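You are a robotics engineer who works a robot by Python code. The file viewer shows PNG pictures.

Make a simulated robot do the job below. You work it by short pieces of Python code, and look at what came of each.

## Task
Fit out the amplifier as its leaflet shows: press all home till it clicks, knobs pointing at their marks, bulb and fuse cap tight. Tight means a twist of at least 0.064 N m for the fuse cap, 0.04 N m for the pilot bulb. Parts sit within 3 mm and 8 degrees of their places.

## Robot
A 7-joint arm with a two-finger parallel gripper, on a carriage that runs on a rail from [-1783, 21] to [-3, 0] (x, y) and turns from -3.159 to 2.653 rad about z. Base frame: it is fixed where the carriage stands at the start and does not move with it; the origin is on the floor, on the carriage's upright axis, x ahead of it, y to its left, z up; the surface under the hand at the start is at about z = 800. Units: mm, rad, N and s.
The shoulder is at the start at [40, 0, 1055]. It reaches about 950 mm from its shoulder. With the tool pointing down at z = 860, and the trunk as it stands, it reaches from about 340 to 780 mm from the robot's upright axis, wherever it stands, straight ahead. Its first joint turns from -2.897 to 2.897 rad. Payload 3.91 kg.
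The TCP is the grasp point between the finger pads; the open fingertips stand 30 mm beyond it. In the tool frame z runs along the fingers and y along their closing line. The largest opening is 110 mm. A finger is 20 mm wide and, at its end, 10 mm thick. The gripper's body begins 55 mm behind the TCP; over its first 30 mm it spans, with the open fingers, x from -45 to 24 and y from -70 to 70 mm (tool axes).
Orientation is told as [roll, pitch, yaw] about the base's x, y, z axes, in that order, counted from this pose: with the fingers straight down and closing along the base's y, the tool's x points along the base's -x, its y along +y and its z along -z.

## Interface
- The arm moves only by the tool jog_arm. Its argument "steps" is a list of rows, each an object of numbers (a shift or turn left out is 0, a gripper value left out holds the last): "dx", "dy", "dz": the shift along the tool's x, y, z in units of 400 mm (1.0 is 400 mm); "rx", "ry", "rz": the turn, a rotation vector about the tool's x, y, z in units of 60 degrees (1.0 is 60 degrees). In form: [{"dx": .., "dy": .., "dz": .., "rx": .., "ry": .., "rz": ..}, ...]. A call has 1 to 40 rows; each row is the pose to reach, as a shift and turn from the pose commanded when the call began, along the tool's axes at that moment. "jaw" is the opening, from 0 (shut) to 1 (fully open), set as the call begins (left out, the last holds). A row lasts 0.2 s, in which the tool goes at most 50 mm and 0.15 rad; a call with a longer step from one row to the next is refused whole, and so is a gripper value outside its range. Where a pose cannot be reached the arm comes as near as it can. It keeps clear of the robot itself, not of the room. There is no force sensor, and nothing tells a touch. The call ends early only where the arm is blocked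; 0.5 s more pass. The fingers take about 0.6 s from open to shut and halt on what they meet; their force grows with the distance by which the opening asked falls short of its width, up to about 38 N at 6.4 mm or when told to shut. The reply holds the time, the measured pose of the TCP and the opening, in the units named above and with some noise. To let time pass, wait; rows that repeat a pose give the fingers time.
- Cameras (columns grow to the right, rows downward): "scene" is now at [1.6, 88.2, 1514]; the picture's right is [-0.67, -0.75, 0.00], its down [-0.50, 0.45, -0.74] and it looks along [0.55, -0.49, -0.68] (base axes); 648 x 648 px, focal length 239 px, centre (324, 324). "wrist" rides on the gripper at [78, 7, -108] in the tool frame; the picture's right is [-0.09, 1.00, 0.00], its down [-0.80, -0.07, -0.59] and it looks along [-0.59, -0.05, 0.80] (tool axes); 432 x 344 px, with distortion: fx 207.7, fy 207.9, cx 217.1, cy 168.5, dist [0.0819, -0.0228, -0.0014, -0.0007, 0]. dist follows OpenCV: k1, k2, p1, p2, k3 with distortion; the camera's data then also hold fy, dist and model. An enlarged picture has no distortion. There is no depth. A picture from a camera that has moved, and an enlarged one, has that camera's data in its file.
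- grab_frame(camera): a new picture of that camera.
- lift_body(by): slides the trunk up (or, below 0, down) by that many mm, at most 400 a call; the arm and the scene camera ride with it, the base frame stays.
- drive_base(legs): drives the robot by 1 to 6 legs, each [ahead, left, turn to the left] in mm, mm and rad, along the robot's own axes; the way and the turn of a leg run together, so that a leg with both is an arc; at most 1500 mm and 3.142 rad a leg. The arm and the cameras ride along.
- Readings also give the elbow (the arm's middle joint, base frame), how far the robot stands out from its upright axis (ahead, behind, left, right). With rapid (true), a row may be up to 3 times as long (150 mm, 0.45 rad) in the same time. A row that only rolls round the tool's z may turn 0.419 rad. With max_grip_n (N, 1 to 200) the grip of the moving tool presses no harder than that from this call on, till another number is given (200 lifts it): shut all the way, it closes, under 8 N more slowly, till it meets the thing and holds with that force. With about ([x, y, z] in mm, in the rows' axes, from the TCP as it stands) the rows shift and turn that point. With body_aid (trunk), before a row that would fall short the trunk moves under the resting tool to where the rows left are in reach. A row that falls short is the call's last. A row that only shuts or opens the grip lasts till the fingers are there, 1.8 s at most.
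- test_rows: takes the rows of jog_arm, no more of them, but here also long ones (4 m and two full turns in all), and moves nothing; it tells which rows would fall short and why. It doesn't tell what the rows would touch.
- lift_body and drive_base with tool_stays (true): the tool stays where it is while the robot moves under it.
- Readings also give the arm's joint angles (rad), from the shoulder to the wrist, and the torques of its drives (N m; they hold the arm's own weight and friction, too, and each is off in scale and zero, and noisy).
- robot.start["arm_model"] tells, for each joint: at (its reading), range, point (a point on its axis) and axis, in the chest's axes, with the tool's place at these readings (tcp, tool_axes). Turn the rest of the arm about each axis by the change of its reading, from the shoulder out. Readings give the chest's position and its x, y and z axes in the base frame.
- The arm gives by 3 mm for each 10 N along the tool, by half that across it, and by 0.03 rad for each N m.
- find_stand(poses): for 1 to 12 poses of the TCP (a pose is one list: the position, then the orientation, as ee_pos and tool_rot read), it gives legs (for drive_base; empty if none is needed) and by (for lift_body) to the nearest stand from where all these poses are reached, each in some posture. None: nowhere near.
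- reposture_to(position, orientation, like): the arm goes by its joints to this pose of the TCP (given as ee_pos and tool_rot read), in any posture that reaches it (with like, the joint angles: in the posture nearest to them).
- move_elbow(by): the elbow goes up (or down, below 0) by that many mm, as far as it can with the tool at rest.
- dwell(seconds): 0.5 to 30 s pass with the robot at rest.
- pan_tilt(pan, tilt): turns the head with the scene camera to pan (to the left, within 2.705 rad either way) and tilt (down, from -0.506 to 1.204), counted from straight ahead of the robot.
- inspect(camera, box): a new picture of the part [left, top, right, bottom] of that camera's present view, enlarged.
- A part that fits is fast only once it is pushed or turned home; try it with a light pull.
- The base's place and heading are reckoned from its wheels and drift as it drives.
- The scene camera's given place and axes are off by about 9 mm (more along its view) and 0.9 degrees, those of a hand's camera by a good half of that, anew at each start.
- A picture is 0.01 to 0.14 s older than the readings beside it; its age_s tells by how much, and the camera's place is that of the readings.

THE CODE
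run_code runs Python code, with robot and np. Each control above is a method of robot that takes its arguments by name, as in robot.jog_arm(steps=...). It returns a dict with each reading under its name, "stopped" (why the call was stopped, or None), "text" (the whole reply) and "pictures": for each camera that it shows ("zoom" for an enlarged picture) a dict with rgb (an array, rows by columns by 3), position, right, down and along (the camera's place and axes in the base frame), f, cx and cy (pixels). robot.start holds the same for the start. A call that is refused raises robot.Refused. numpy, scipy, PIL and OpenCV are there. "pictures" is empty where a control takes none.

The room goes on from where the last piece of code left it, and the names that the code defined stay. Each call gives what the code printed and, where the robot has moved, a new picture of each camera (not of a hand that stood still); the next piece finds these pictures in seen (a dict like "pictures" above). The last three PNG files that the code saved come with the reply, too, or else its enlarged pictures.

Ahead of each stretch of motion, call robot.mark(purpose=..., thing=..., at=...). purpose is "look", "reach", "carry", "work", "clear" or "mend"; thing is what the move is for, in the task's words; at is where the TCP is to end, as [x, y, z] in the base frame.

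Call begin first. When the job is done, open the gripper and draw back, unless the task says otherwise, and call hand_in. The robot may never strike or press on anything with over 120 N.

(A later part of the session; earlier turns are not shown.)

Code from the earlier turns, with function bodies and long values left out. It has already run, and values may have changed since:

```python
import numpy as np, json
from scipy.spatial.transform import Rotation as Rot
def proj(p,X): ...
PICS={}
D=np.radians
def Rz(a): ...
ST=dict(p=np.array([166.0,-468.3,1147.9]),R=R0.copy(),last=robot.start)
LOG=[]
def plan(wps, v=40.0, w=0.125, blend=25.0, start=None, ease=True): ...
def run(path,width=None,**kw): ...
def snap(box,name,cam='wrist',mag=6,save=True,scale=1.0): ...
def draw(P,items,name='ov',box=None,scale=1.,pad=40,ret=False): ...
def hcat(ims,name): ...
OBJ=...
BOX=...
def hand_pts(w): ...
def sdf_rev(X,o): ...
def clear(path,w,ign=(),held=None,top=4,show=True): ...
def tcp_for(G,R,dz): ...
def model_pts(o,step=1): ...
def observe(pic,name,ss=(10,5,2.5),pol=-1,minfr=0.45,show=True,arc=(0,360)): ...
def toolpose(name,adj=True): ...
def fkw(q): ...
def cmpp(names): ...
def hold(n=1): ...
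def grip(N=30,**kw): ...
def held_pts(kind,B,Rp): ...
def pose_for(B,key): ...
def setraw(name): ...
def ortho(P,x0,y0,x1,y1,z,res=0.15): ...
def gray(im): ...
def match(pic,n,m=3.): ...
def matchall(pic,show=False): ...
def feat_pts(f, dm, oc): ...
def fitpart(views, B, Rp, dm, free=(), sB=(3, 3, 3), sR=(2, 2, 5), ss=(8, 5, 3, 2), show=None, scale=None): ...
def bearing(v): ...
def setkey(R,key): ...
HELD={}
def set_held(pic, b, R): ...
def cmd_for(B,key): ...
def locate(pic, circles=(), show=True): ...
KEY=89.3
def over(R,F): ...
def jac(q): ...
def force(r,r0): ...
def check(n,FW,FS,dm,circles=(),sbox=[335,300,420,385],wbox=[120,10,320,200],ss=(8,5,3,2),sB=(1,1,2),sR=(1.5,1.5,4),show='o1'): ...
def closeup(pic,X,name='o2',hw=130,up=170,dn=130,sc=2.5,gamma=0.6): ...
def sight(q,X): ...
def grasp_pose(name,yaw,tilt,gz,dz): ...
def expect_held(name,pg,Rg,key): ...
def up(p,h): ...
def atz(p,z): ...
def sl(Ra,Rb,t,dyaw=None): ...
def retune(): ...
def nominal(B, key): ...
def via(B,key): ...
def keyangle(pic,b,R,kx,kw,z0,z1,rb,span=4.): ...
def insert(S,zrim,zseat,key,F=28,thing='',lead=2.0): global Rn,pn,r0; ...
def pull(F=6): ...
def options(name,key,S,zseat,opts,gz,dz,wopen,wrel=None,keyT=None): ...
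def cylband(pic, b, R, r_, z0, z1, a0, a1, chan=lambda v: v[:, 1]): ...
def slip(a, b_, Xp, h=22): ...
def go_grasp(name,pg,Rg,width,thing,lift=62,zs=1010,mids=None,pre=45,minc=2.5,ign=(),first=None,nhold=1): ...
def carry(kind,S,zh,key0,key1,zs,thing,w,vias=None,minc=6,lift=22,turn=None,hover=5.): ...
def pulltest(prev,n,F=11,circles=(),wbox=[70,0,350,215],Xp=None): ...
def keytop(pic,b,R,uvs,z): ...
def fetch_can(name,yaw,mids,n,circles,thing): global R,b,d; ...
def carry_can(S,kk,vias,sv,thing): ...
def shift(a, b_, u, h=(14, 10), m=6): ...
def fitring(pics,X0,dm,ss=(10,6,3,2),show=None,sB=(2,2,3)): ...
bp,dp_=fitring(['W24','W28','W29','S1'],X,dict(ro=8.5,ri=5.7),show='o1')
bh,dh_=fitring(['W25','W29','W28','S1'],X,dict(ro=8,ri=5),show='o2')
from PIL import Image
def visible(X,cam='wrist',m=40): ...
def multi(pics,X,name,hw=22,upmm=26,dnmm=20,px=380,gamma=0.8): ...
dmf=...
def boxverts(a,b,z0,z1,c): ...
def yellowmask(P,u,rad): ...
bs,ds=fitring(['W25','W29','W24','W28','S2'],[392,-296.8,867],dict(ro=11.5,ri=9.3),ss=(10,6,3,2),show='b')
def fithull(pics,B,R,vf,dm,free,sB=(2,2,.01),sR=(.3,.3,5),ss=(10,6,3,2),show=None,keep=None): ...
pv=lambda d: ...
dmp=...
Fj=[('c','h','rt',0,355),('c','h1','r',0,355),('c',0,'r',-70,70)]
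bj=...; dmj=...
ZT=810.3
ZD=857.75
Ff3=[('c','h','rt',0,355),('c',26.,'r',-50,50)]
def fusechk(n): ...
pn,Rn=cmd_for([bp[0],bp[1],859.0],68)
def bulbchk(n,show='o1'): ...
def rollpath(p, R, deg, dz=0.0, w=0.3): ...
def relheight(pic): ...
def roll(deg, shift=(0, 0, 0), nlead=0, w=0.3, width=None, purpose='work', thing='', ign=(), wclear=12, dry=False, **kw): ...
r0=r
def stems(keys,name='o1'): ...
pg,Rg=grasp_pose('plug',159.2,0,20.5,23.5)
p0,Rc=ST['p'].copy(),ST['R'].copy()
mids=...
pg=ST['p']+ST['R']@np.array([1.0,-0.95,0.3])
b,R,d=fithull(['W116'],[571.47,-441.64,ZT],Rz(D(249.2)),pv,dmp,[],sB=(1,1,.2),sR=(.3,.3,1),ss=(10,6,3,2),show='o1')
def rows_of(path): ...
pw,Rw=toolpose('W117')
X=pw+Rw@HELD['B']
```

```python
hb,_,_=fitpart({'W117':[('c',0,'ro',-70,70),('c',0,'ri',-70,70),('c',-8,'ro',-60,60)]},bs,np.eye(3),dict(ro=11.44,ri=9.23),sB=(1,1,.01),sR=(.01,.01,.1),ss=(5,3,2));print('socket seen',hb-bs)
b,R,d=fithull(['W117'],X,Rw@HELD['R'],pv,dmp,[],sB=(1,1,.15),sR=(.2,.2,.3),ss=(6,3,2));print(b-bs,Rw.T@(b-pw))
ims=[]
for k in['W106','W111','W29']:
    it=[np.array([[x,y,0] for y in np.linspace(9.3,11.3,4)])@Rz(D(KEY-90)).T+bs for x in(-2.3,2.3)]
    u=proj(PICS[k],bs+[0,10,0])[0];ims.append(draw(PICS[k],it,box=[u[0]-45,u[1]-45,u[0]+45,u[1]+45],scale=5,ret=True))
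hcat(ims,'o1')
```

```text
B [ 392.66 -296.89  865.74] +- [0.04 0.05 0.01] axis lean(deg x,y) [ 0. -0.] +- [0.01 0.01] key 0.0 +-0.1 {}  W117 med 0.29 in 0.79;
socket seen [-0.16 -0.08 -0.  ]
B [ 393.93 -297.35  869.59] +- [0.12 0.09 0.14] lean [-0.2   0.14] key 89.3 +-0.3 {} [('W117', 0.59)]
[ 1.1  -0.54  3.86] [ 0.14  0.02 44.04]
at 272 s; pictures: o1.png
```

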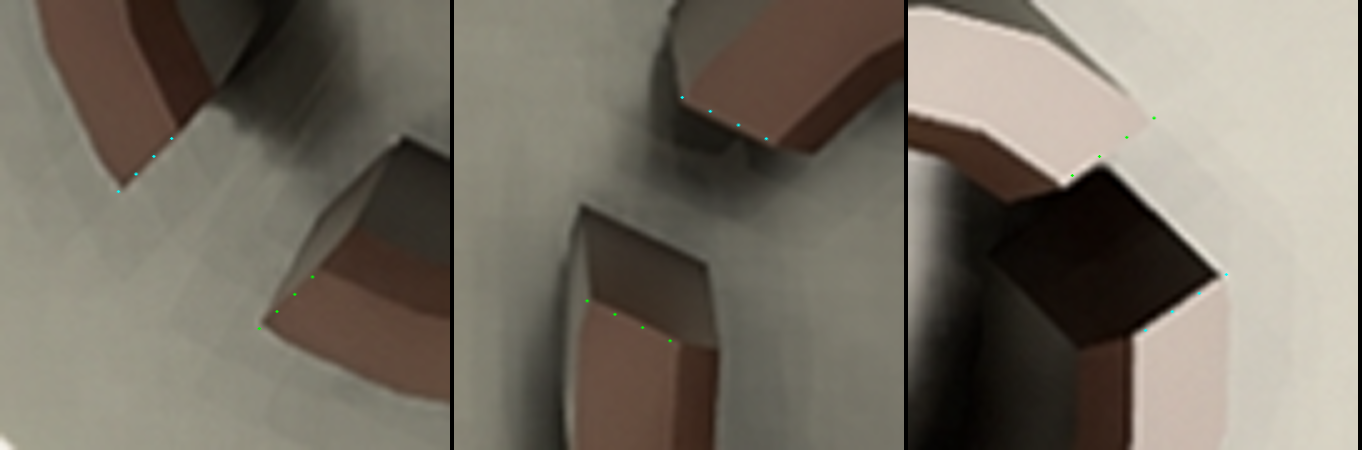

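```python
set_held('W117',bs+np.array([1.3,-0.38,3.83]),Rw@HELD['R'])
r=insert(bs,bs[2],ZD+0.2,KEY,F=26,thing='voltage plug',lead=1.3)
def plugchk(n):
    snap([70,0,350,215],'W'+n,save=False);locate('W'+n,['pilot'])
    pw,Rw=toolpose('W'+n);X=pw+Rw@HELD['B'];print('hand-based',X,X-[bs[0],bs[1],ZD])
    hb,_,_=fitpart({'W'+n:[('c',0,'ro',-45,45),('c',-8,'ro',-50,50)]},bs,np.eye(3),dict(ro=11.44,ri=9.23),sB=(1,1,.01),sR=(.01,.01,.1),ss=(5,3,2));print('socket seen',hb-bs)
    snap([305,338,360,393],'S'+n,cam='scene',save=False);locate('S'+n)
plugchk('118')
multi(['W118','S118'],bs+[0,0,6],'o1',hw=20,upmm=24,dnmm=24,px=600,gamma=.7)
```

```text
t 273.4 stopped None pos [ 391.1 -295.5  902.5] pos-cmd [-0.33  0.33  8.97] rot-cmd(deg) [-0.37 -0.56 -0.41] width 15.0
  q [-0.436, 0.483, -0.044, 2.026, 0.042, 0.625, -0.637] tau [-0.09, -7.29, 0.41, -1.51, 0.03, -0.24, -0.05]
  force on tool about [-1.5  0.3 22. ] dtau [-0.18 10.05  0.53  4.37  0.05 -0.13 -0.05]
W118 4 marks, rms mm 0.14 dp [ 0.24 -0.15  0.47 -0.24  0.03 -0.7 ] true-cmd [ 0.99 -0.19  8.47] [-0.35 -0.57 -0.41]
hand-based [ 392.88 -295.92  857.93] [0.06 0.89 0.18]
B [ 392.77 -296.53  865.74] +- [0.06 0.1  0.01] axis lean(deg x,y) [ 0. -0.] +- [0.01 0.01] key 360.0 +-0.1 {}  W118 med 0.32 in 0.84;
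socket seen [-0.06  0.28  0.  ]
S118 11 marks, rms mm 0.02 dp [-0.04  0.01  0.05 -0.03  0.    0.1 ]
at 273 s; pictures: scene, wrist, o1.png
```

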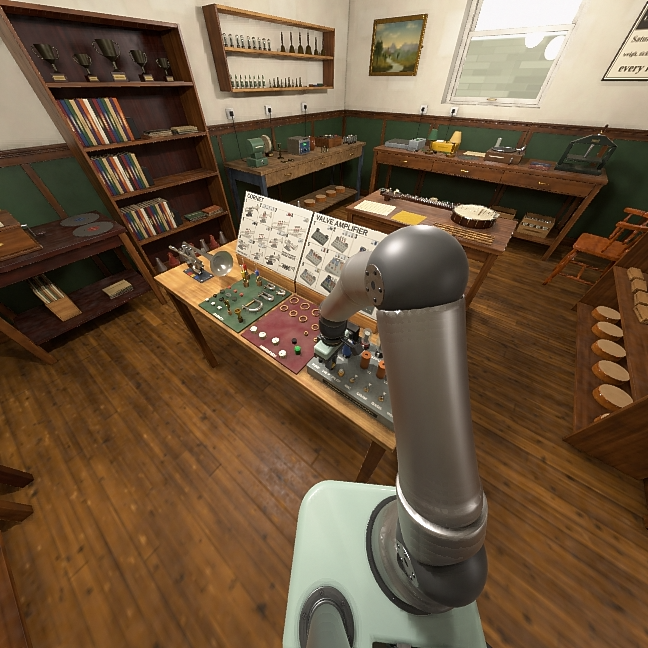

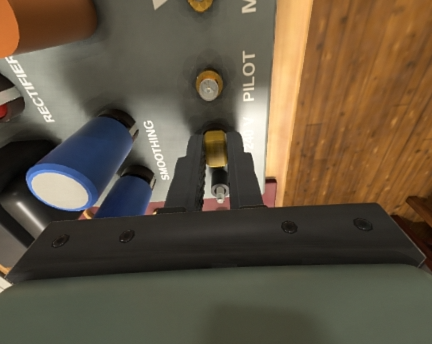

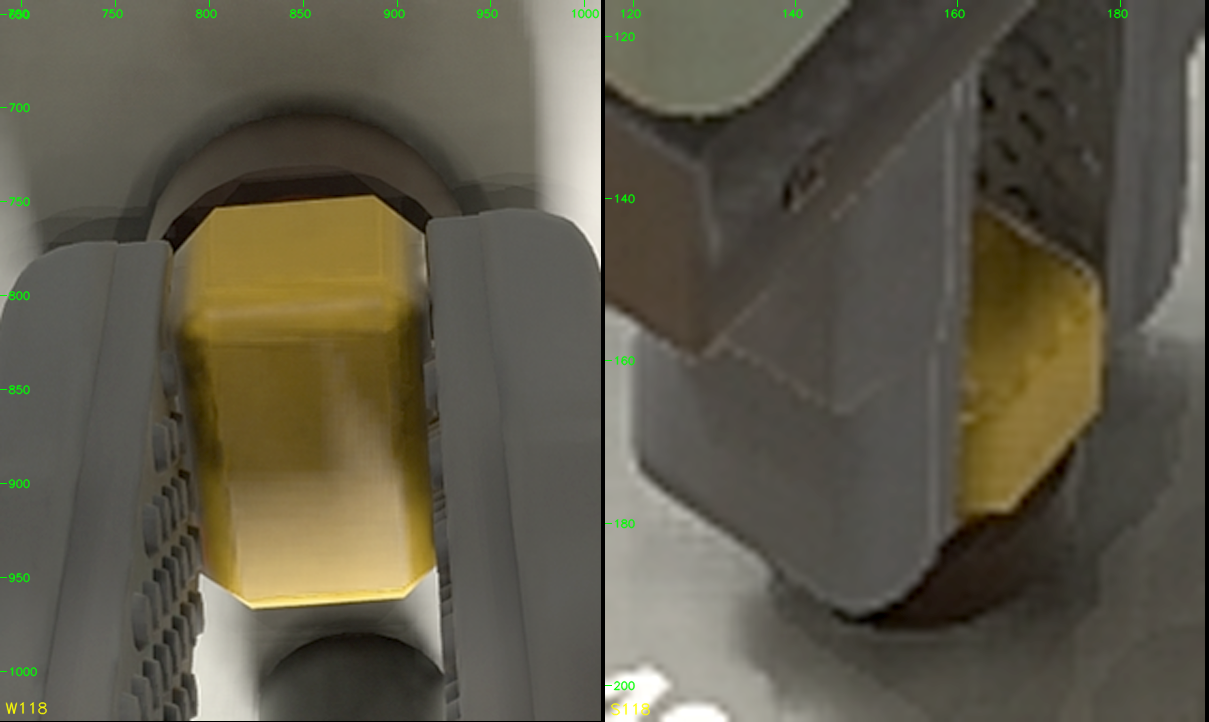

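```python
def lightpull(N=3.,up_=3.2,dxy=(0,0)):
    d=np.array([dxy[0],dxy[1],0.])
    run(plan([(pn+d+[0,0,-0.8],Rn,6)]))
    r=run(hold(1)+plan([(pn+d+[0,0,up_],Rn,2.0)]),width=0,max_grip_n=N);force(r,r0);return r
r=lightpull(3.,3.2,(0.2,-0.4))
plugchk('119')
pw,Rw=toolpose('W119')
b,R,d=fithull(['W119'],[bs[0],bs[1],859.],Rz(D(KEY)),pv,dmp,[],sB=(.2,.2,3),sR=(.2,.2,.3),ss=(14,10,6,3,2));print(b-[bs[0],bs[1],ZD],Rw.T@(b-pw))
multi(['W118','W119','S119'],bs+[0,0,6],'o1',hw=20,upmm=24,dnmm=24,px=480,gamma=.7)
```

```text
t 274.4 stopped None pos [ 391.4 -295.7  902.6] pos-cmd [-0.23  0.55  2.07] rot-cmd(deg) [-0.31 -0.11  0.05] width 15.0
  q [-0.436, 0.485, -0.044, 2.019, 0.037, 0.639, -0.639] tau [0.58, -16.74, 0.08, -5.5, 0.11, -0.07, -0.07]
t 275.7 stopped None pos [ 392.8 -295.5  904.1] pos-cmd [ 1.17  0.75 -0.43] rot-cmd(deg) [-0.2  -0.11  0.05] width 15.8
  q [-0.435, 0.482, -0.042, 2.021, 0.038, 0.642, -0.641] tau [0.27, -19.97, -0.25, -7.36, -0.06, 0.07, -0.05]
  force on tool about [ 0.6 -0.1 -6.3] dtau [ 0.18 -2.63 -0.13 -1.48 -0.04  0.18 -0.05]
W119 4 marks, rms mm 0.13 dp [ 0.1  -0.45 -0.35 -0.13  0.46 -1.27] true-cmd [ 0.82  0.06 -1.65] [-0.12 -0.03  0.01]
hand-based [ 392.51 -295.9   858.81] [-0.32  0.91  1.06]
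B [ 392.72 -296.47  865.74] +- [0.07 0.12 0.01] axis lean(deg x,y) [ 0. -0.] +- [0.01 0.01] key 0.0 +-0.1 {}  W119 med 0.60 in 0.74;
socket seen [-0.1   0.33  0.  ]
S119 12 marks, rms mm 0.02 dp [-0.05  0.09  0.06  0.06 -0.    0.1 ] 
B [ 392.77 -296.33  857.64] +- [0.16 0.08 0.33] lean [-0.04  0.16] key 89.2 +-0.3 {} [('W119', 0.49)]
[-0.05  0.48 -0.11] [-0.33 -0.25 45.24]
at 276 s; pictures: scene, wrist, o1.png
```

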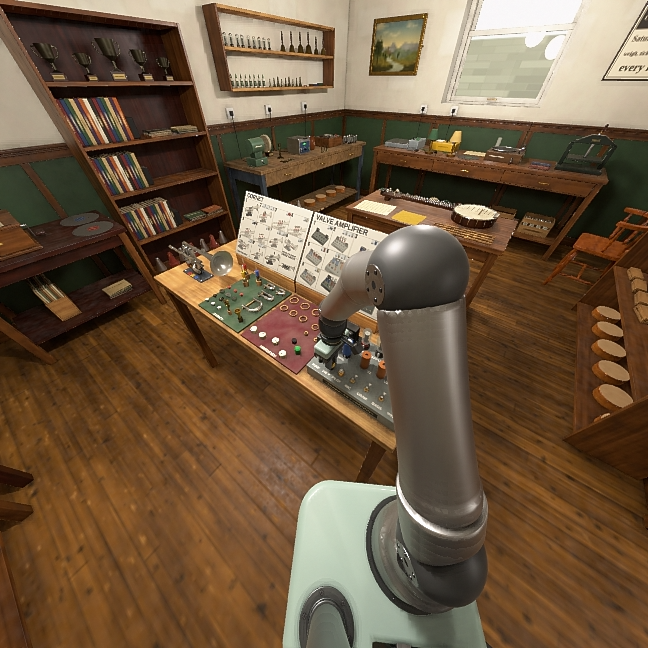

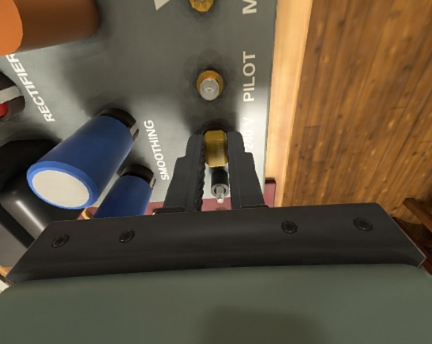

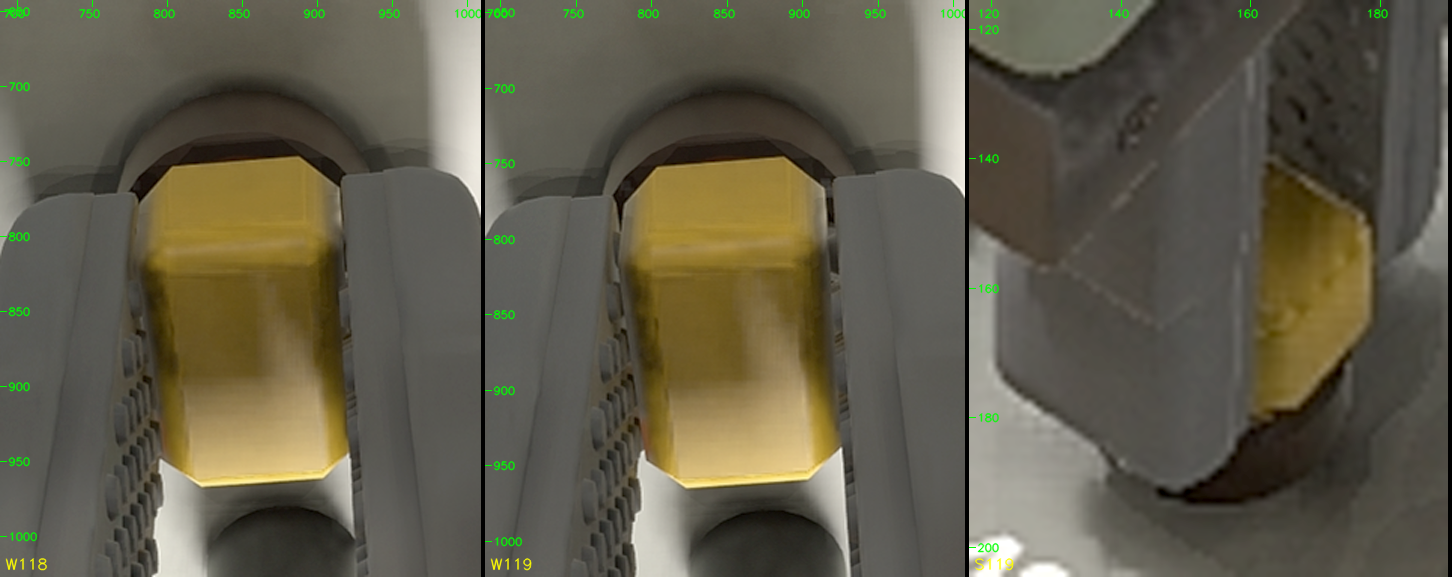

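```python
del OBJ['plug'];BOX['plug']=[(bs[0]-12.2,bs[1]-8.2,ZD+8),(bs[0]+12.2,bs[1]+8.2,ZD+28)]
pg,Rg=grasp_pose('jewel',5,0,20,22)
p0,Rc=ST['p'].copy(),ST['R'].copy()
mids=[(np.array([440,-297,940.]),sl(Rc,Rg,0.3)),(np.array([528,-301,918.]),sl(Rc,Rg,0.95))]
r=go_grasp('jewel',pg,Rg,34,'pilot lens',lift=26,mids=mids,pre=34,minc=3,nhold=1)
snap([70,0,400,215],'W120',save=False);locate('W120',['ringf','ringp','knob4','knob3'])
b,R,d=fitpart({'W120':Fj},[bj[0],bj[1],ZT],np.eye(3),dmj,sB=(1.5,1.5,.2),sR=(.1,.1,.1),ss=(12,8,4,2),show='o1')
pw,Rw=toolpose('W120');print('in tool',Rw.T@(b-pw),'yaw',bearing(-Rw[:,0]))
```

```text
rows 11 q end [-0.55  0.83 -0.01  1.52  0.01  0.79 -0.57] max err 0.0000 margin [2.31 1.23 2.52 0.55 2.82 1.15 2.36]
every row is in reach
clear [((5.1, 8), ('fingers', 'jewel')), ((8.0, 0), ('fingers', 'plug')), ((9.8, 0), ('fingers', 'sock')), ((11.6, 10), ('fingers', 'mat'))]
t 278.5 stopped None pos [ 544.8 -301.6  851.5] pos-cmd [ 0.54 -0.07 -0.4 ] rot-cmd(deg) [-0.17 -0.07 -0.24] width 33.7
  q [-0.562, 0.829, -0.026, 1.524, 0.026, 0.789, -0.571] tau [0.06, -23.54, 0.13, -6.75, 0.0, -0.18, -0.05]
W120 1 marks, rms mm 0.01 dp [ 0.52 -0.21  0.56 -0.25 -0.42  0.08] true-cmd [0.95 0.01 0.11] [-0.11 -0.01 -0.3 ]
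B [ 544.26 -302.24  810.25] +- [0.09 0.05 0.14] axis lean(deg x,y) [-0.   -0.01] +- [0.09 0.08] key 360.0 +-0.1 {}  W120 med 0.21 in 0.99;
in tool [ 1.01 -0.56 41.76] yaw 4.703510301084503
at 279 s; pictures: scene, wrist, o1.png
```

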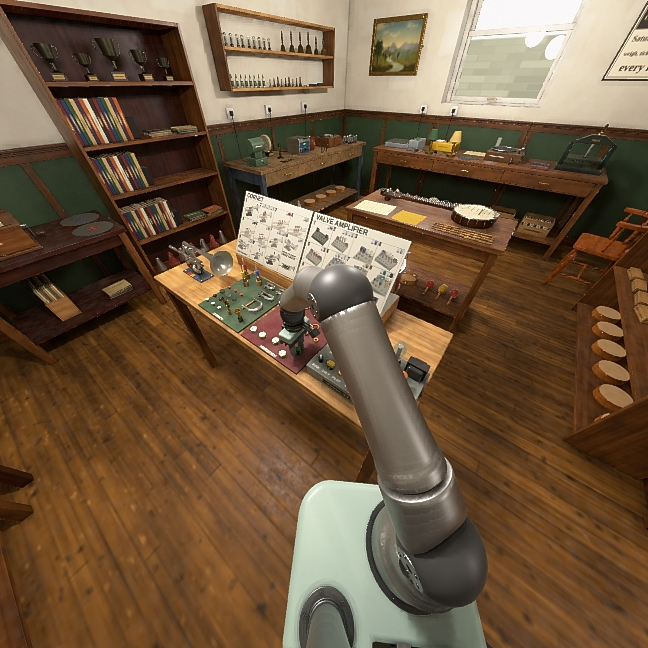

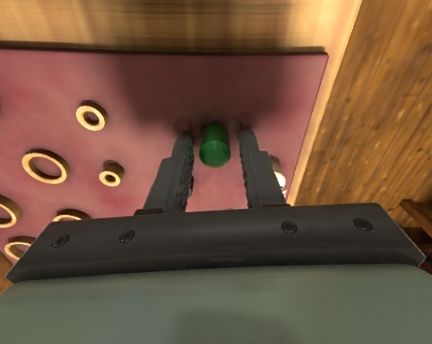

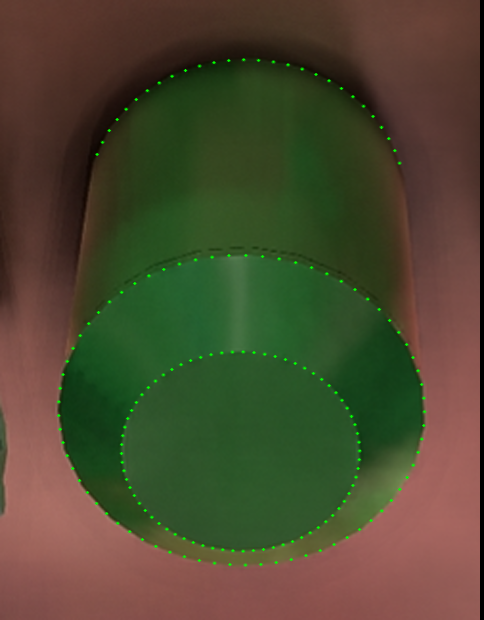

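```python
pg=ST['p']+ST['R']@np.array([0.9,-0.6,0.0])
r=run([(pg,ST['R'])]*3,width=0,max_grip_n=30)
snap([70,0,400,215],'W121',save=False);locate('W121',['ringf','ringp','knob4','knob3'])
Fj2=[('c','h','rt',0,355),('c','h1','r',-55,55),('c','h1','r',125,235),('c',0,'r',-55,55)]
b,R,d=fitpart({'W121':Fj2},[bj[0],bj[1],ZT],np.eye(3),dmj,sB=(1.5,1.5,.2),sR=(.5,.5,.1),ss=(12,8,4,2))
pw,Rw=toolpose('W121');print('in tool',Rw.T@(b-pw),Rw.T@R[:,2])
set_held('W121',b,R)
IGN=[('held','jewel'),('fingers','jewel'),('held','pilot'),('held','bulb')]
r=carry('jewel',bp,ZD+24,0,20,905,'pilot lens',22,vias=[([530,-301,868],0.1),([470,-298,903],0.4),([410,-297,903],0.7),([360,-296.3,900],0.98)],lift=15,hover=3.,minc=5)
snap([70,0,350,215],'W122',save=False);locate('W122');snap([315,340,370,395],'S122',cam='scene',save=False);locate('S122')
pw,Rw=toolpose('W122');X=pw+Rw@HELD['B'];print(X,X-bp)
b,R,d=fitpart({'W122':Fj2},X,Rw@HELD['R'],dmj,sB=(1,1,.2),sR=(.7,.7,.1),ss=(6,4,2));print(b-bp,Rw.T@(b-pw))
multi(['W122','S122'],X+[0,0,0],'o1',hw=22,upmm=28,dnmm=30,px=560,gamma=.7)
```

```text
t 279.2 stopped None pos [ 543.6 -302.2  851.2] pos-cmd [ 0.19  0.01 -0.7 ] rot-cmd(deg) [-0.11 -0.07  0.16] width 20.9
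  q [-0.56, 0.827, -0.024, 1.525, 0.024, 0.787, -0.579] tau [0.38, -23.16, 0.21, -6.7, -0.15, -0.11, -0.12]
W121 2 marks, rms mm 0.04 dp [-0.12 -0.28 -0.2   0.52  0.15 -0.85] true-cmd [ 0.45  0.23 -0.05] [-0.06 -0.07  0.09]
B [ 544.22 -301.74  810.33] +- [0.11 0.1  0.15] axis lean(deg x,y) [-0.07 -0.62] +- [0.21 0.15] key 360.0 +-0.1 {}  W121 med 0.17 in 0.99;
in tool [-0.33  0.25 41.53] [ 0.   -0.01 -1.  ]
rows 10 q end [-0.32  0.37  0.03  2.13 -0.03  0.64 -1.08] max err 0.0001 margin [2.3  1.24 2.53 0.44 2.83 1.17 1.92]
every row is in reach
clear [((9.8, 4.5), ('held', 'fuse')), ((11.8, 7), ('held', 'plug')), ((15.6, 9), ('fingers', 'bulb')), ((16.3, 9), ('fingers', 'plug'))]
t 281.7 stopped None pos [ 352.  -295.2  926.6] pos-cmd [0.76 0.08 0.72] rot-cmd(deg) [-0.21 -0.23  0.01] width 20.5
  q [-0.305, 0.368, 0.051, 2.129, -0.042, 0.632, -1.068] tau [-0.18, -14.52, 0.21, -5.85, -0.06, -0.22, 0.02]
W122 6 marks, rms mm 0.01 dp [ 0.37 -0.45 -0.65 -0.24  0.11  0.17] true-cmd [ 0.65 -0.54 -0.17] [-0.19 -0.19  0.02]
S122 15 marks, rms mm 0.03 dp [-0.06 -0.01  0.04  0.02 -0.06  0.1 ] 
[ 352.39 -296.05  884.18] [ 0.59  0.23 17.54]
B [ 352.3  -296.    884.24] +- [0.11 0.1  0.15] axis lean(deg x,y) [-0.11  0.07] +- [0.21 0.16] key 20.0 +-0.1 {}  W122 med 0.18 in 0.95;
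[ 0.5   0.28 17.61] [-0.27  0.34 41.46]
at 282 s; pictures: scene, wrist, o1.png
```

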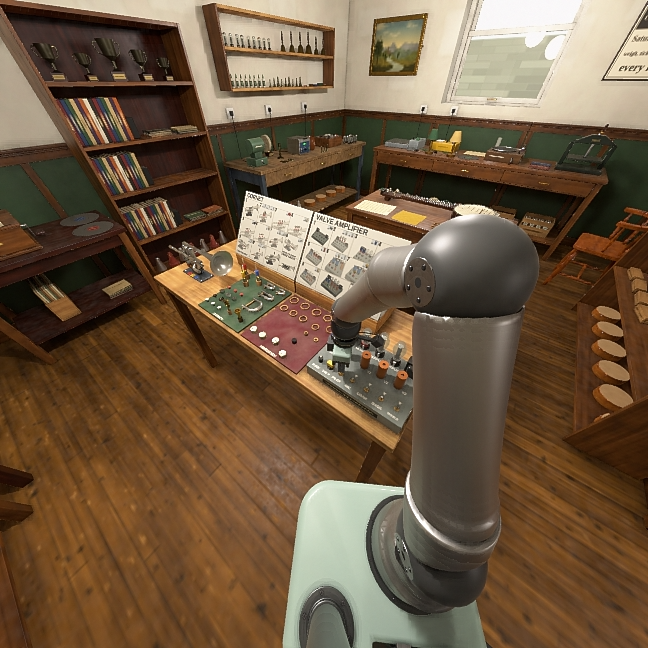

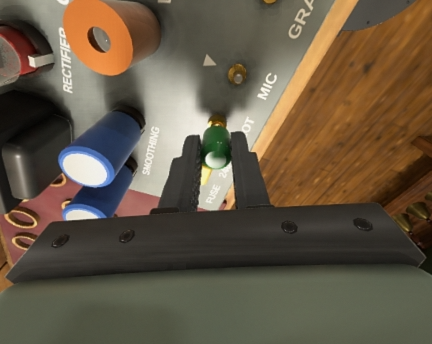

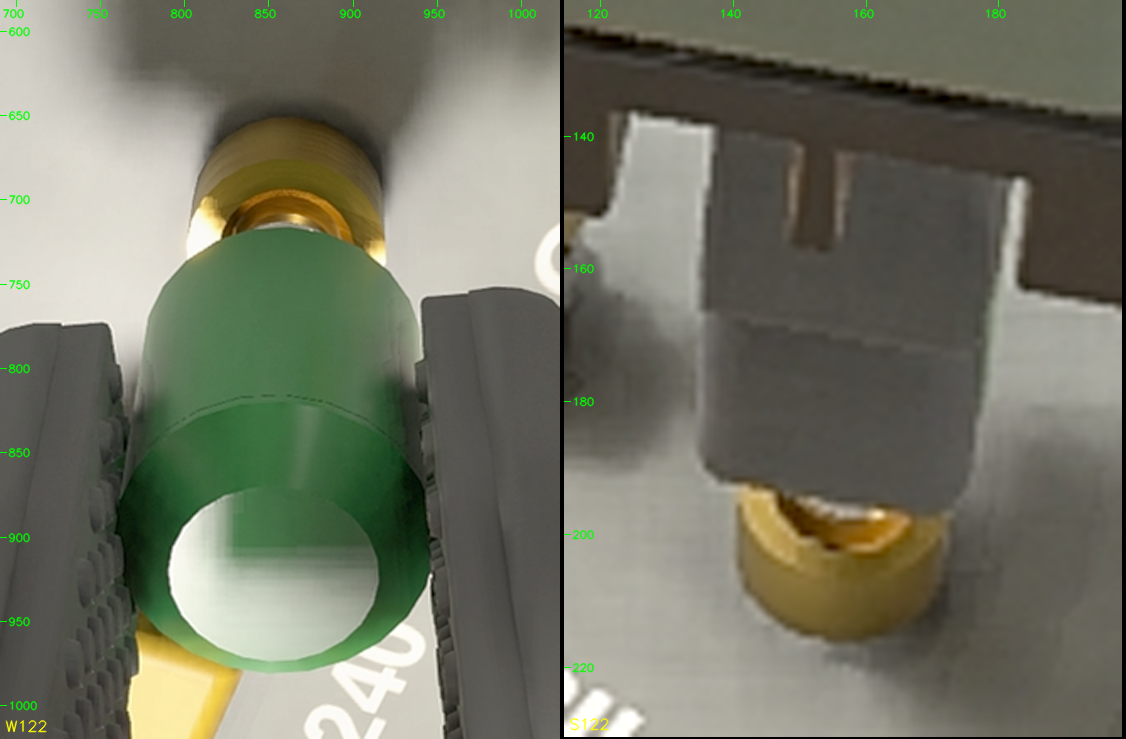

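```python
set_held('W122',b,R)
p1,Rn=cmd_for([bp[0]-0.15,bp[1],868.5],20)
robot.mark(purpose='carry',thing='pilot lens',at=p1.tolist())
r=run(plan([(p1+[0,0,14],Rn,5),(p1,Rn,7)]))
def jewchk(n,show=None):
    snap([70,0,350,215],'W'+n,save=False);locate('W'+n)
    pw,Rw=toolpose('W'+n);X=pw+Rw@HELD['B']
    b,R,d=fitpart({'W'+n:Fj2},X,Rw@HELD['R'],dmj,sB=(1,1,.3),sR=(.7,.7,.1),ss=(6,4,2),show=show);print('offset',b-[bp[0],bp[1],ZD],'in tool',Rw.T@(b-pw));return b,R
b,R=jewchk('123')
multi(['W123'],b,'o1',hw=22,upmm=28,dnmm=30,px=500,gamma=.7)
```

```text
t 282.9 stopped None pos [ 351.3 -295.6  908.7] pos-cmd [ 0.64  0.01 -1.44] rot-cmd(deg) [-0.28 -0.33  0.03] width 20.5
  q [-0.305, 0.4, 0.049, 2.14, -0.045, 0.588, -1.065] tau [-0.31, -15.35, 0.35, -5.71, -0.06, -0.14, -0.06]
W123 5 marks, rms mm 0.01 dp [ 0.63 -0.02  0.35 -0.12 -0.51 -0.01] true-cmd [ 0.3  -0.03 -0.1 ] [-0.22 -0.33  0.  ]
B [ 351.32 -295.83  868.7 ] +- [0.12 0.11 0.19] axis lean(deg x,y) [-0.14  0.05] +- [0.21 0.17] key 20.0 +-0.1 {}  W123 med 0.15 in 0.96;
offset [-0.48  0.45 10.95] in tool [-0.19  0.34 41.34]
at 283 s; pictures: scene, wrist, o1.png
```

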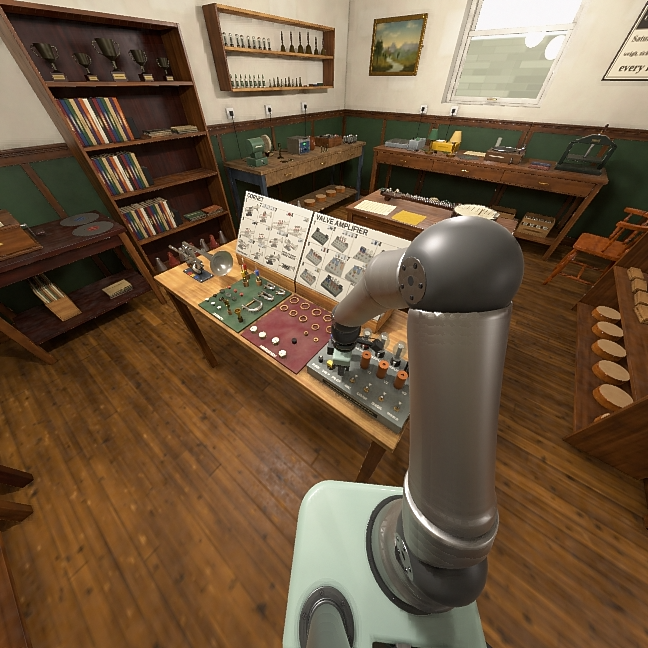

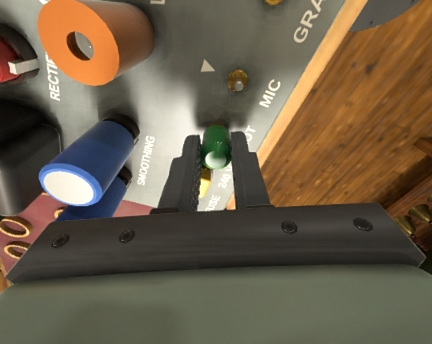

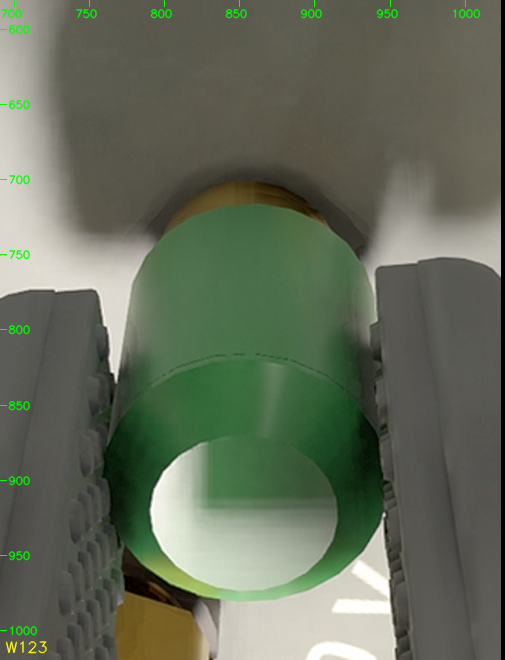

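```python
set_held('W123',b,R)
r=insert(bp+[-0.05,0,0],bp[2],ZD+0.2,20,F=22,thing='pilot lens',lead=0.8)
b,R=jewchk('124')
multi(['W124'],b,'o1',hw=22,upmm=28,dnmm=30,px=500,gamma=.7)
```

```text
t 284.5 stopped None pos [ 350.  -296.4  900.9] pos-cmd [-1.19 -0.28  8.11] rot-cmd(deg) [-0.17 -0.53  0.07] width 20.5
  q [-0.332, 0.428, 0.017, 2.138, -0.021, 0.564, -1.089] tau [1.69, -7.96, -0.81, -3.3, -0.32, -1.12, -0.08]
  force on tool about [-1.6  5.6 19.7] dtau [ 2.    7.39 -1.16  2.41 -0.26 -0.98 -0.02]
W124 4 marks, rms mm 0.01 dp [ 0.7  -0.   -0.1   0.03 -0.22 -0.18] true-cmd [ 0.22 -0.1   6.81] [-0.13 -0.45  0.05]
B [ 351.75 -296.32  858.28] +- [0.12 0.11 0.19] axis lean(deg x,y) [-0.12 -0.04] +- [0.2  0.16] key 20.0 +-0.1 {}  W124 med 0.17 in 0.96;
offset [-0.05 -0.04  0.53] in tool [-0.18  0.33 41.33]
at 285 s; pictures: scene, wrist, o1.png
```

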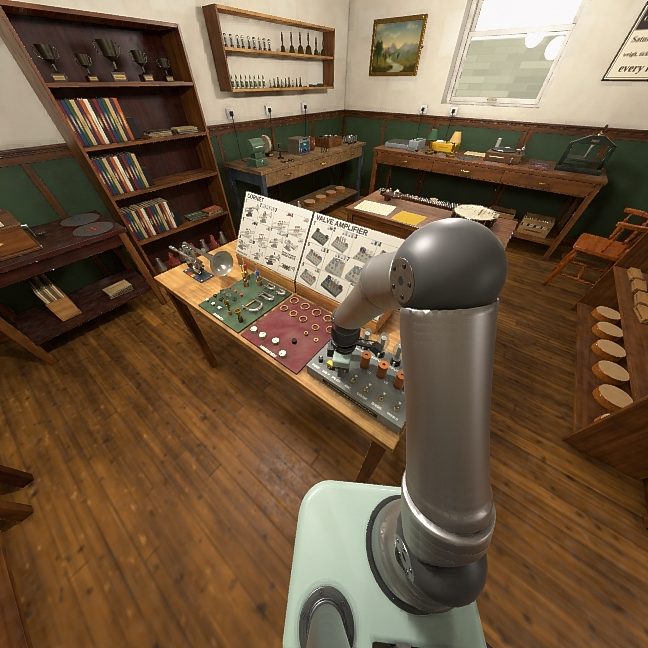

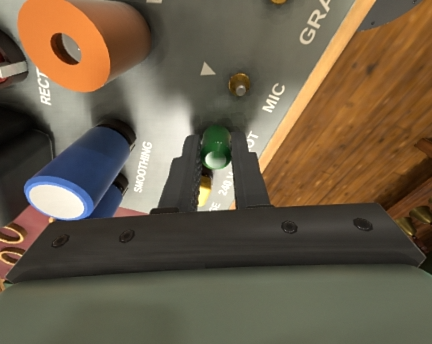

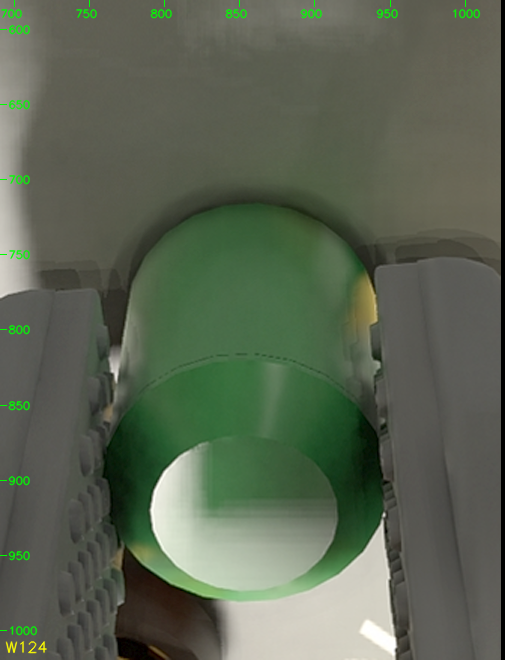

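```python
r=lightpull(2.,3.4,(0,0))
snap([70,0,350,215],'W125',save=False);locate('W125')
pw,Rw=toolpose('W125');print('hand rose',pw-toolpose('W124')[0])
b,R,d=fitpart({'W125':Fj2},[bp[0],bp[1],859.],np.eye(3),dmj,sB=(.3,.3,3),sR=(.3,.3,.1),ss=(12,8,4,2));print('offset',b-[bp[0],bp[1],ZD],'in tool',Rw.T@(b-pw))
multi(['W124','W125'],[bp[0],bp[1],868],'o1',hw=20,upmm=24,dnmm=24,px=500,gamma=.7)
```

```text
t 285.4 stopped None pos [ 350.2 -296.4  900.9] pos-cmd [-0.99 -0.31  2.31] rot-cmd(deg) [-0.21 -0.05  0.19] width 20.5
  q [-0.339, 0.426, 0.014, 2.136, -0.028, 0.571, -1.082] tau [0.02, -15.82, -0.61, -6.38, -0.32, -0.76, 0.0]
t 287.0 stopped None pos [ 350.5 -295.7  903.5] pos-cmd [-0.69  0.39  0.71] rot-cmd(deg) [-0.37 -0.12  0.07] width 21.1
  q [-0.337, 0.417, 0.014, 2.136, -0.03, 0.576, -1.082] tau [0.0, -16.22, -0.12, -6.06, -0.08, -0.3, 0.02]
  force on tool about [ 0.1  0.9 -1.5] dtau [ 0.31 -0.87 -0.47 -0.35 -0.02 -0.16  0.08]
W125 5 marks, rms mm 0.01 dp [ 0.76 -0.28 -0.54 -0.07 -0.05 -0.37] true-cmd [ 0.58 -0.52  0.32] [-0.34 -0.17  0.13]
hand rose [ 0.36 -0.39  3.5 ]
B [ 351.96 -296.76  861.4 ] +- [0.13 0.1  0.23] axis lean(deg x,y) [-0.02  0.01] +- [0.18 0.15] key 0.0 +-0.1 {}  W125 med 0.20 in 0.97;
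offset [ 0.16 -0.49  3.65] in tool [-0.27  0.41 41.7 ]
at 287 s; pictures: scene, wrist, o1.png
```

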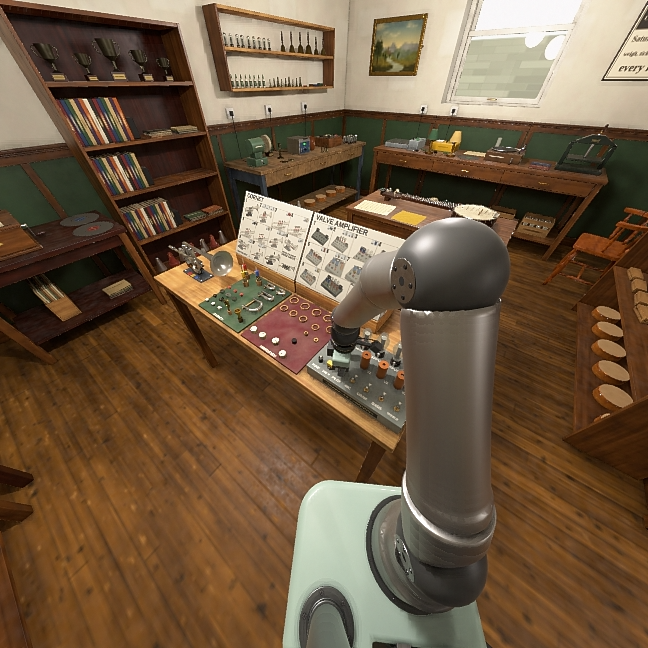

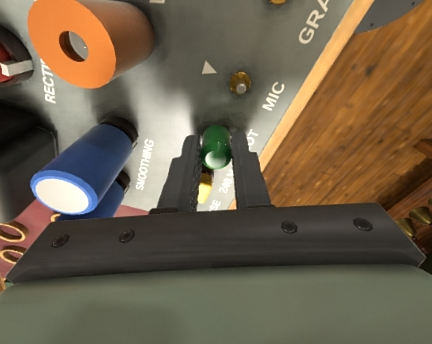

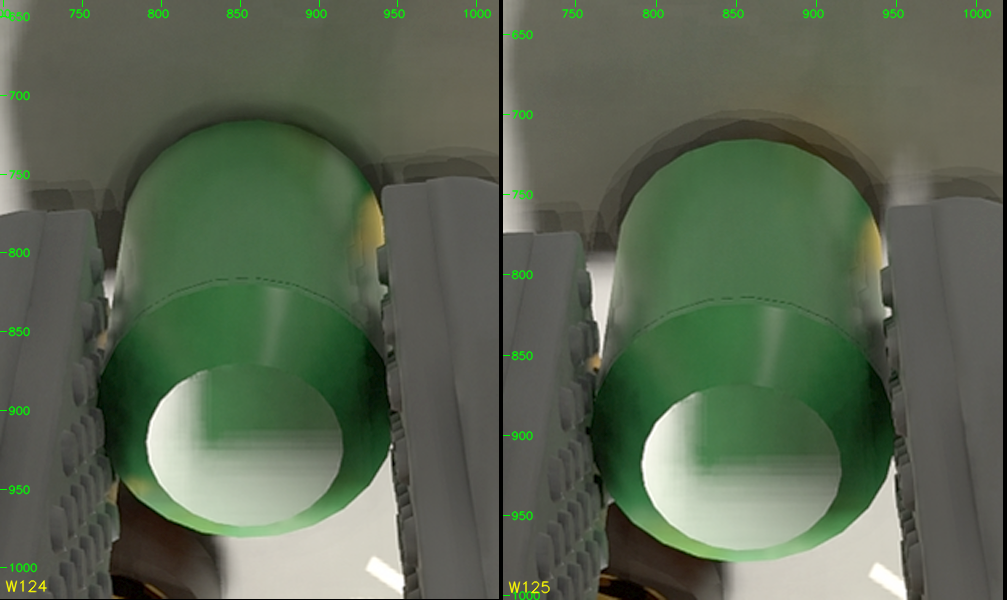

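```python
vs_=[k for k,_,_ in visible(bh+[0,0,12]) if int(k[1:])>=106];print(vs_)
Ft=[('c','h','rt',0,355)]
use=[k for k in ['W106','W107','W110','W111','W113'] if k in vs_]
b,R,d=fitpart({k:Ft+[('c',26.,'r',-60,60),('s',20.5,29,'r')] for k in use},[bh[0],bh[1],858.3],np.eye(3),dmf,sB=(.4,.4,2),sR=(2,2,.1),ss=(10,6,3,2),show='o1',scale=2.5);print('foot',b-[bh[0],bh[1],ZD],'top',b+R[:,2]*dmf['h']-[bh[0],bh[1],0])
print(fitring(use,bh,dict(ro=7.95,ri=5.05),ss=(5,3,2))[0]-bh)
```

```text
['W106', 'W107', 'W109', 'W110', 'W111', 'W112', 'W114', 'W117', 'W118', 'W119']
B [ 434.04 -296.7   857.74] +- [0.11 0.15 0.04] axis lean(deg x,y) [-0.75 -0.71] +- [0.28 0.2 ] key 360.0 +-0.1 {}  W106 med 0.25 in 0.90; W107 med 0.14 in 0.86; W110 med 0.25 in 0.90; W111 med 0.24 in 0.78;
foot [ 0.22  0.64 -0.01] top [ -0.2    0.24 889.6 ]
B [ 433.87 -297.26  877.56] +- [0.01 0.01 0.04] axis lean(deg x,y) [0. 0.] +- [0.01 0.01] key 0.0 +-1.0 {'ro': 7.97, 'ri': 5.07}  W106 med 0.23 in 0.89; W107 med 0.23 in 0.87; W110 med 0.23 in 0.92; W111 med 0.23 in 0.82;
[ 0.06  0.08 -0.26]
at 287 s; pictures: o1.png
```

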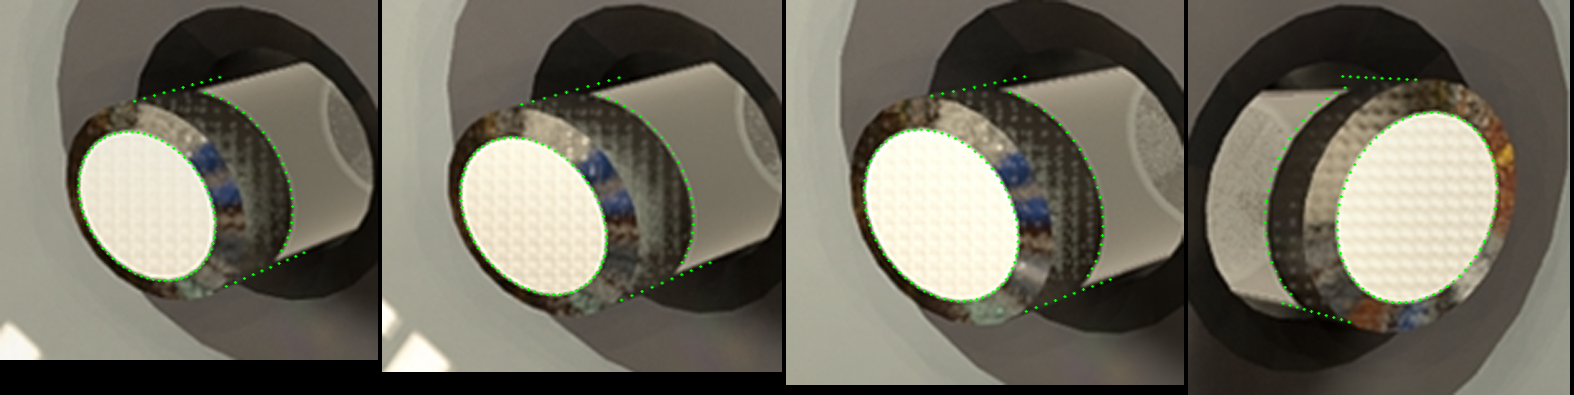

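```python
def pix(pic,F,dm,pts,B0):
    pw,Rw=toolpose(pic);b,R,d=fitpart({pic:F},pw+Rw@B0,np.eye(3),dm,sB=(1,1,1),sR=(1,1,.1),ss=(6,4,2))
    return proj(PICS[pic],b+np.array(pts)@R.T)-[PICS[pic]['cx'],PICS[pic]['cy']]
import io,contextlib
for k in['W121','W122','W123','W124','W125']:
    with contextlib.redirect_stdout(io.StringIO()): u=pix(k,Fj2,dmj,[[0,0,0],[0,0,27],[0,0,31]],np.array([-.2,.33,41.4]))
    print(k,u.round(2).tolist())
for k in['W93','W94','W95','W96','W97','W98','W99','W100','W101','W102','W103']:
    with contextlib.redirect_stdout(io.StringIO()): u=pix(k,Ff3,dmf,[[0,0,26],[0,0,31.87]],np.array([.1,0,53.5]))
    print(k,u.round(2).tolist())
for l in LOG[-60:]:
    if 185<l['time_s']<204: print(l['time_s'],np.round(l['cp'],1),l['ee_pos'],l['joint torques'],l['width'])
Image.new('RGB',(8,8)).save('x.png')
```

```text
W121 [[-3.07, -181.45], [-7.67, -70.29], [-8.47, -50.89]]
W122 [[-2.81, -181.67], [-7.59, -70.33], [-8.43, -50.89]]
W123 [[-2.97, -181.81], [-7.61, -70.38], [-8.42, -50.92]]
W124 [[-3.08, -181.77], [-7.51, -70.29], [-8.28, -50.82]]
W125 [[-3.11, -182.59], [-7.18, -72.21], [-7.89, -52.93]]
W93 [[-6.04, -129.25], [-6.63, -104.79]]
W94 [[-6.23, -127.72], [-6.45, -102.21]]
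W95 [[-6.28, -127.78], [-6.54, -102.3]]
W96 [[-6.46, -128.54], [-6.54, -103.4]]
W97 [[-6.62, -128.85], [-6.66, -103.57]]
W98 [[-6.42, -128.39], [-6.62, -103.42]]
W99 [[-6.59, -128.88], [-6.81, -104.02]]
W100 [[-6.64, -129.13], [-6.8, -104.1]]
W101 [[-6.77, -128.86], [-6.95, -104.04]]
W102 [[-6.66, -128.78], [-6.95, -104.02]]
W103 [[-6.05, -129.07], [-6.22, -104.25]]
189.2 [ 247.3 -365.2  936.8] [246.6, -365.6, 937.9] [-0.42, -12.33, -0.78, -6.14, 0.04, -0.24, 0.01] 28.4
190.9 [ 248.  -364.6  925.3] [248.0, -365.4, 925.7] [-0.13, -12.7, -0.99, -6.03, 0.0, -0.16, -0.08] 28.4
192.0 [ 247.2 -364.8  924.5] [247.4, -365.4, 923.0] [0.18, -12.55, -0.95, -5.9, 0.07, -0.09, -0.04] 28.4
193.6 [ 247.2 -365.2  920.9] [247.2, -365.4, 924.0] [0.39, -12.84, -1.23, -4.67, 0.06, -0.3, -0.09] 28.4
194.7 [ 247.3 -365.4  914.5] [247.3, -365.4, 924.0] [-0.62, -7.09, 0.32, -3.09, 0.39, -0.73, -0.1] 28.4
196.1 [ 247.2 -365.   924.3] [247.5, -366.3, 926.4] [-0.15, -13.08, -1.32, -5.76, -0.04, -0.22, -0.05] 28.4
199.1 [ 247.2 -365.2  925.8] [247.3, -365.1, 926.8] [0.73, -12.6, -1.08, -6.0, 0.06, -0.29, -0.08] 28.4
200.1 [ 247.1 -365.6  924.1] [247.0, -366.7, 925.1] [0.6, -13.11, -1.28, -6.09, -0.07, -0.21, -0.08] 28.4
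201.5 [ 247.1 -365.9  916.6] [246.7, -366.0, 922.6] [1.29, -8.76, -2.35, -4.59, -0.23, -1.22, -0.02] 28.4
202.6 [ 247.1 -365.7  922.8] [246.7, -366.1, 922.6] [0.62, -13.99, -1.41, -7.91, 0.03, -0.65, -0.03] 28.4
at 287 s; pictures: x.png
```

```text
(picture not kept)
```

```python
robot.mark(purpose='mend',thing='pilot lens',at=(pn+[0,0,2.]).tolist())
r=run(hold(1)+plan([(pn+[0,0,26],Rn,12)])+plan([(pn+[0,0,11],Rn,8),(pn+[0,0,2.0],Rn,5)],start=(pn+[0,0,26],Rn)),width=0,max_grip_n=30);r0=r
b,R=jewchk('126')
multi(['W126'],b,'o1',hw=22,upmm=28,dnmm=30,px=400,gamma=.7)
```

```text
t 289.4 stopped None pos [ 352.  -296.9  902.5] pos-cmd [ 0.81 -0.81  1.11] rot-cmd(deg) [-0.26  0.06  0.13] width 20.7
  q [-0.335, 0.422, 0.017, 2.135, -0.035, 0.576, -1.075] tau [0.09, -15.74, 0.51, -6.5, 0.09, -0.57, -0.07]
W126 5 marks, rms mm 0.01 dp [ 0.43  0.41  1.16  0.13 -0.58  0.06] true-cmd [ 1.   -0.27  1.89] [-0.27 -0.    0.12]
B [ 352.15 -296.63  861.75] +- [0.12 0.1  0.19] axis lean(deg x,y) [0.21 0.14] +- [0.2  0.16] key 20.1 +-0.1 {}  W126 med 0.21 in 0.96;
offset [ 0.35 -0.35  4.  ] in tool [-0.09  0.3  41.53]
at 289 s; pictures: scene, wrist, o1.png
```

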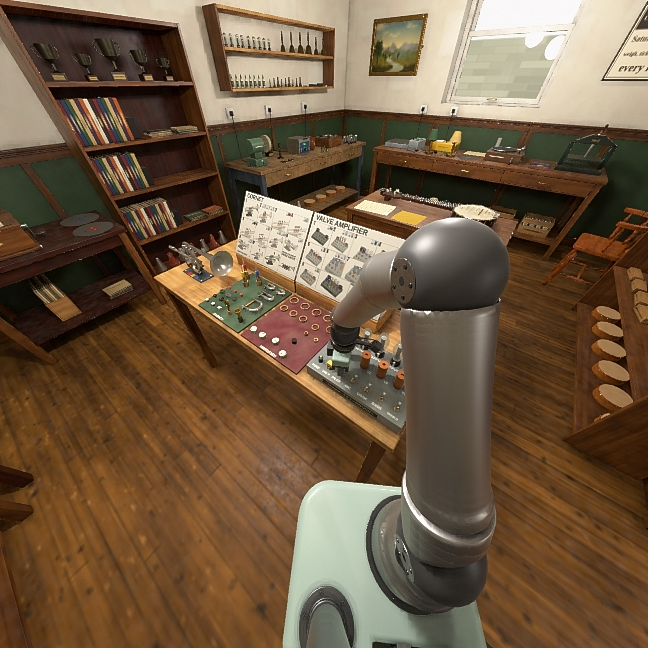

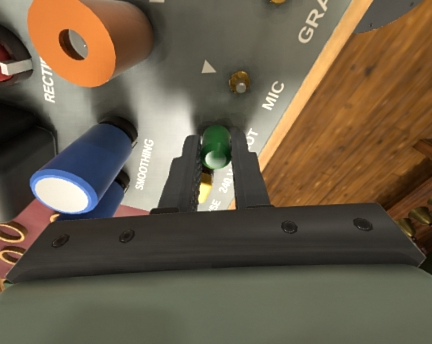

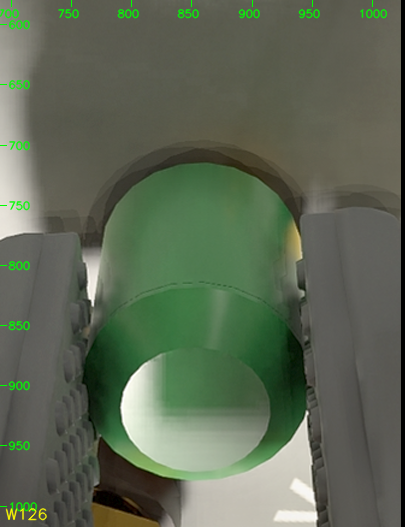

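```python
pn=pn+[-0.4,0.4,0]
robot.mark(purpose='work',thing='pilot lens',at=pn.tolist())
r=run(plan([(pn+[0,0,1.0],Rn,1.5),(pn+[0,0,-2.6],Rn,2.0)]));force(r,r0)
b,R=jewchk('127')
multi(['W127'],b,'o1',hw=22,upmm=28,dnmm=30,px=400,gamma=.7)
```

```text
t 290.5 stopped None pos [ 351.2 -296.   899.9] pos-cmd [ 0.41 -0.31  3.11] rot-cmd(deg) [-0.19 -0.1   0.07] width 20.7
  q [-0.332, 0.426, 0.021, 2.136, -0.031, 0.571, -1.079] tau [-0.56, -13.92, 0.47, -5.36, -0.04, -0.88, 0.01]
  force on tool about [-1.   0.3  5.4] dtau [-0.65  1.82 -0.04  1.14 -0.13 -0.31  0.08]
W127 4 marks, rms mm 0.01 dp [ 0.12 -0.21 -0.15 -0.08  0.02  0.05] true-cmd [ 0.83 -0.42  3.1 ] [-0.21 -0.11  0.12]
B [ 351.71 -296.34  858.33] +- [0.12 0.11 0.19] axis lean(deg x,y) [0.05 0.1 ] +- [0.2  0.16] key 20.1 +-0.1 {}  W127 med 0.20 in 0.96;
offset [-0.09 -0.06  0.58] in tool [-0.15  0.28 41.56]
at 291 s; pictures: scene, wrist, o1.png
```

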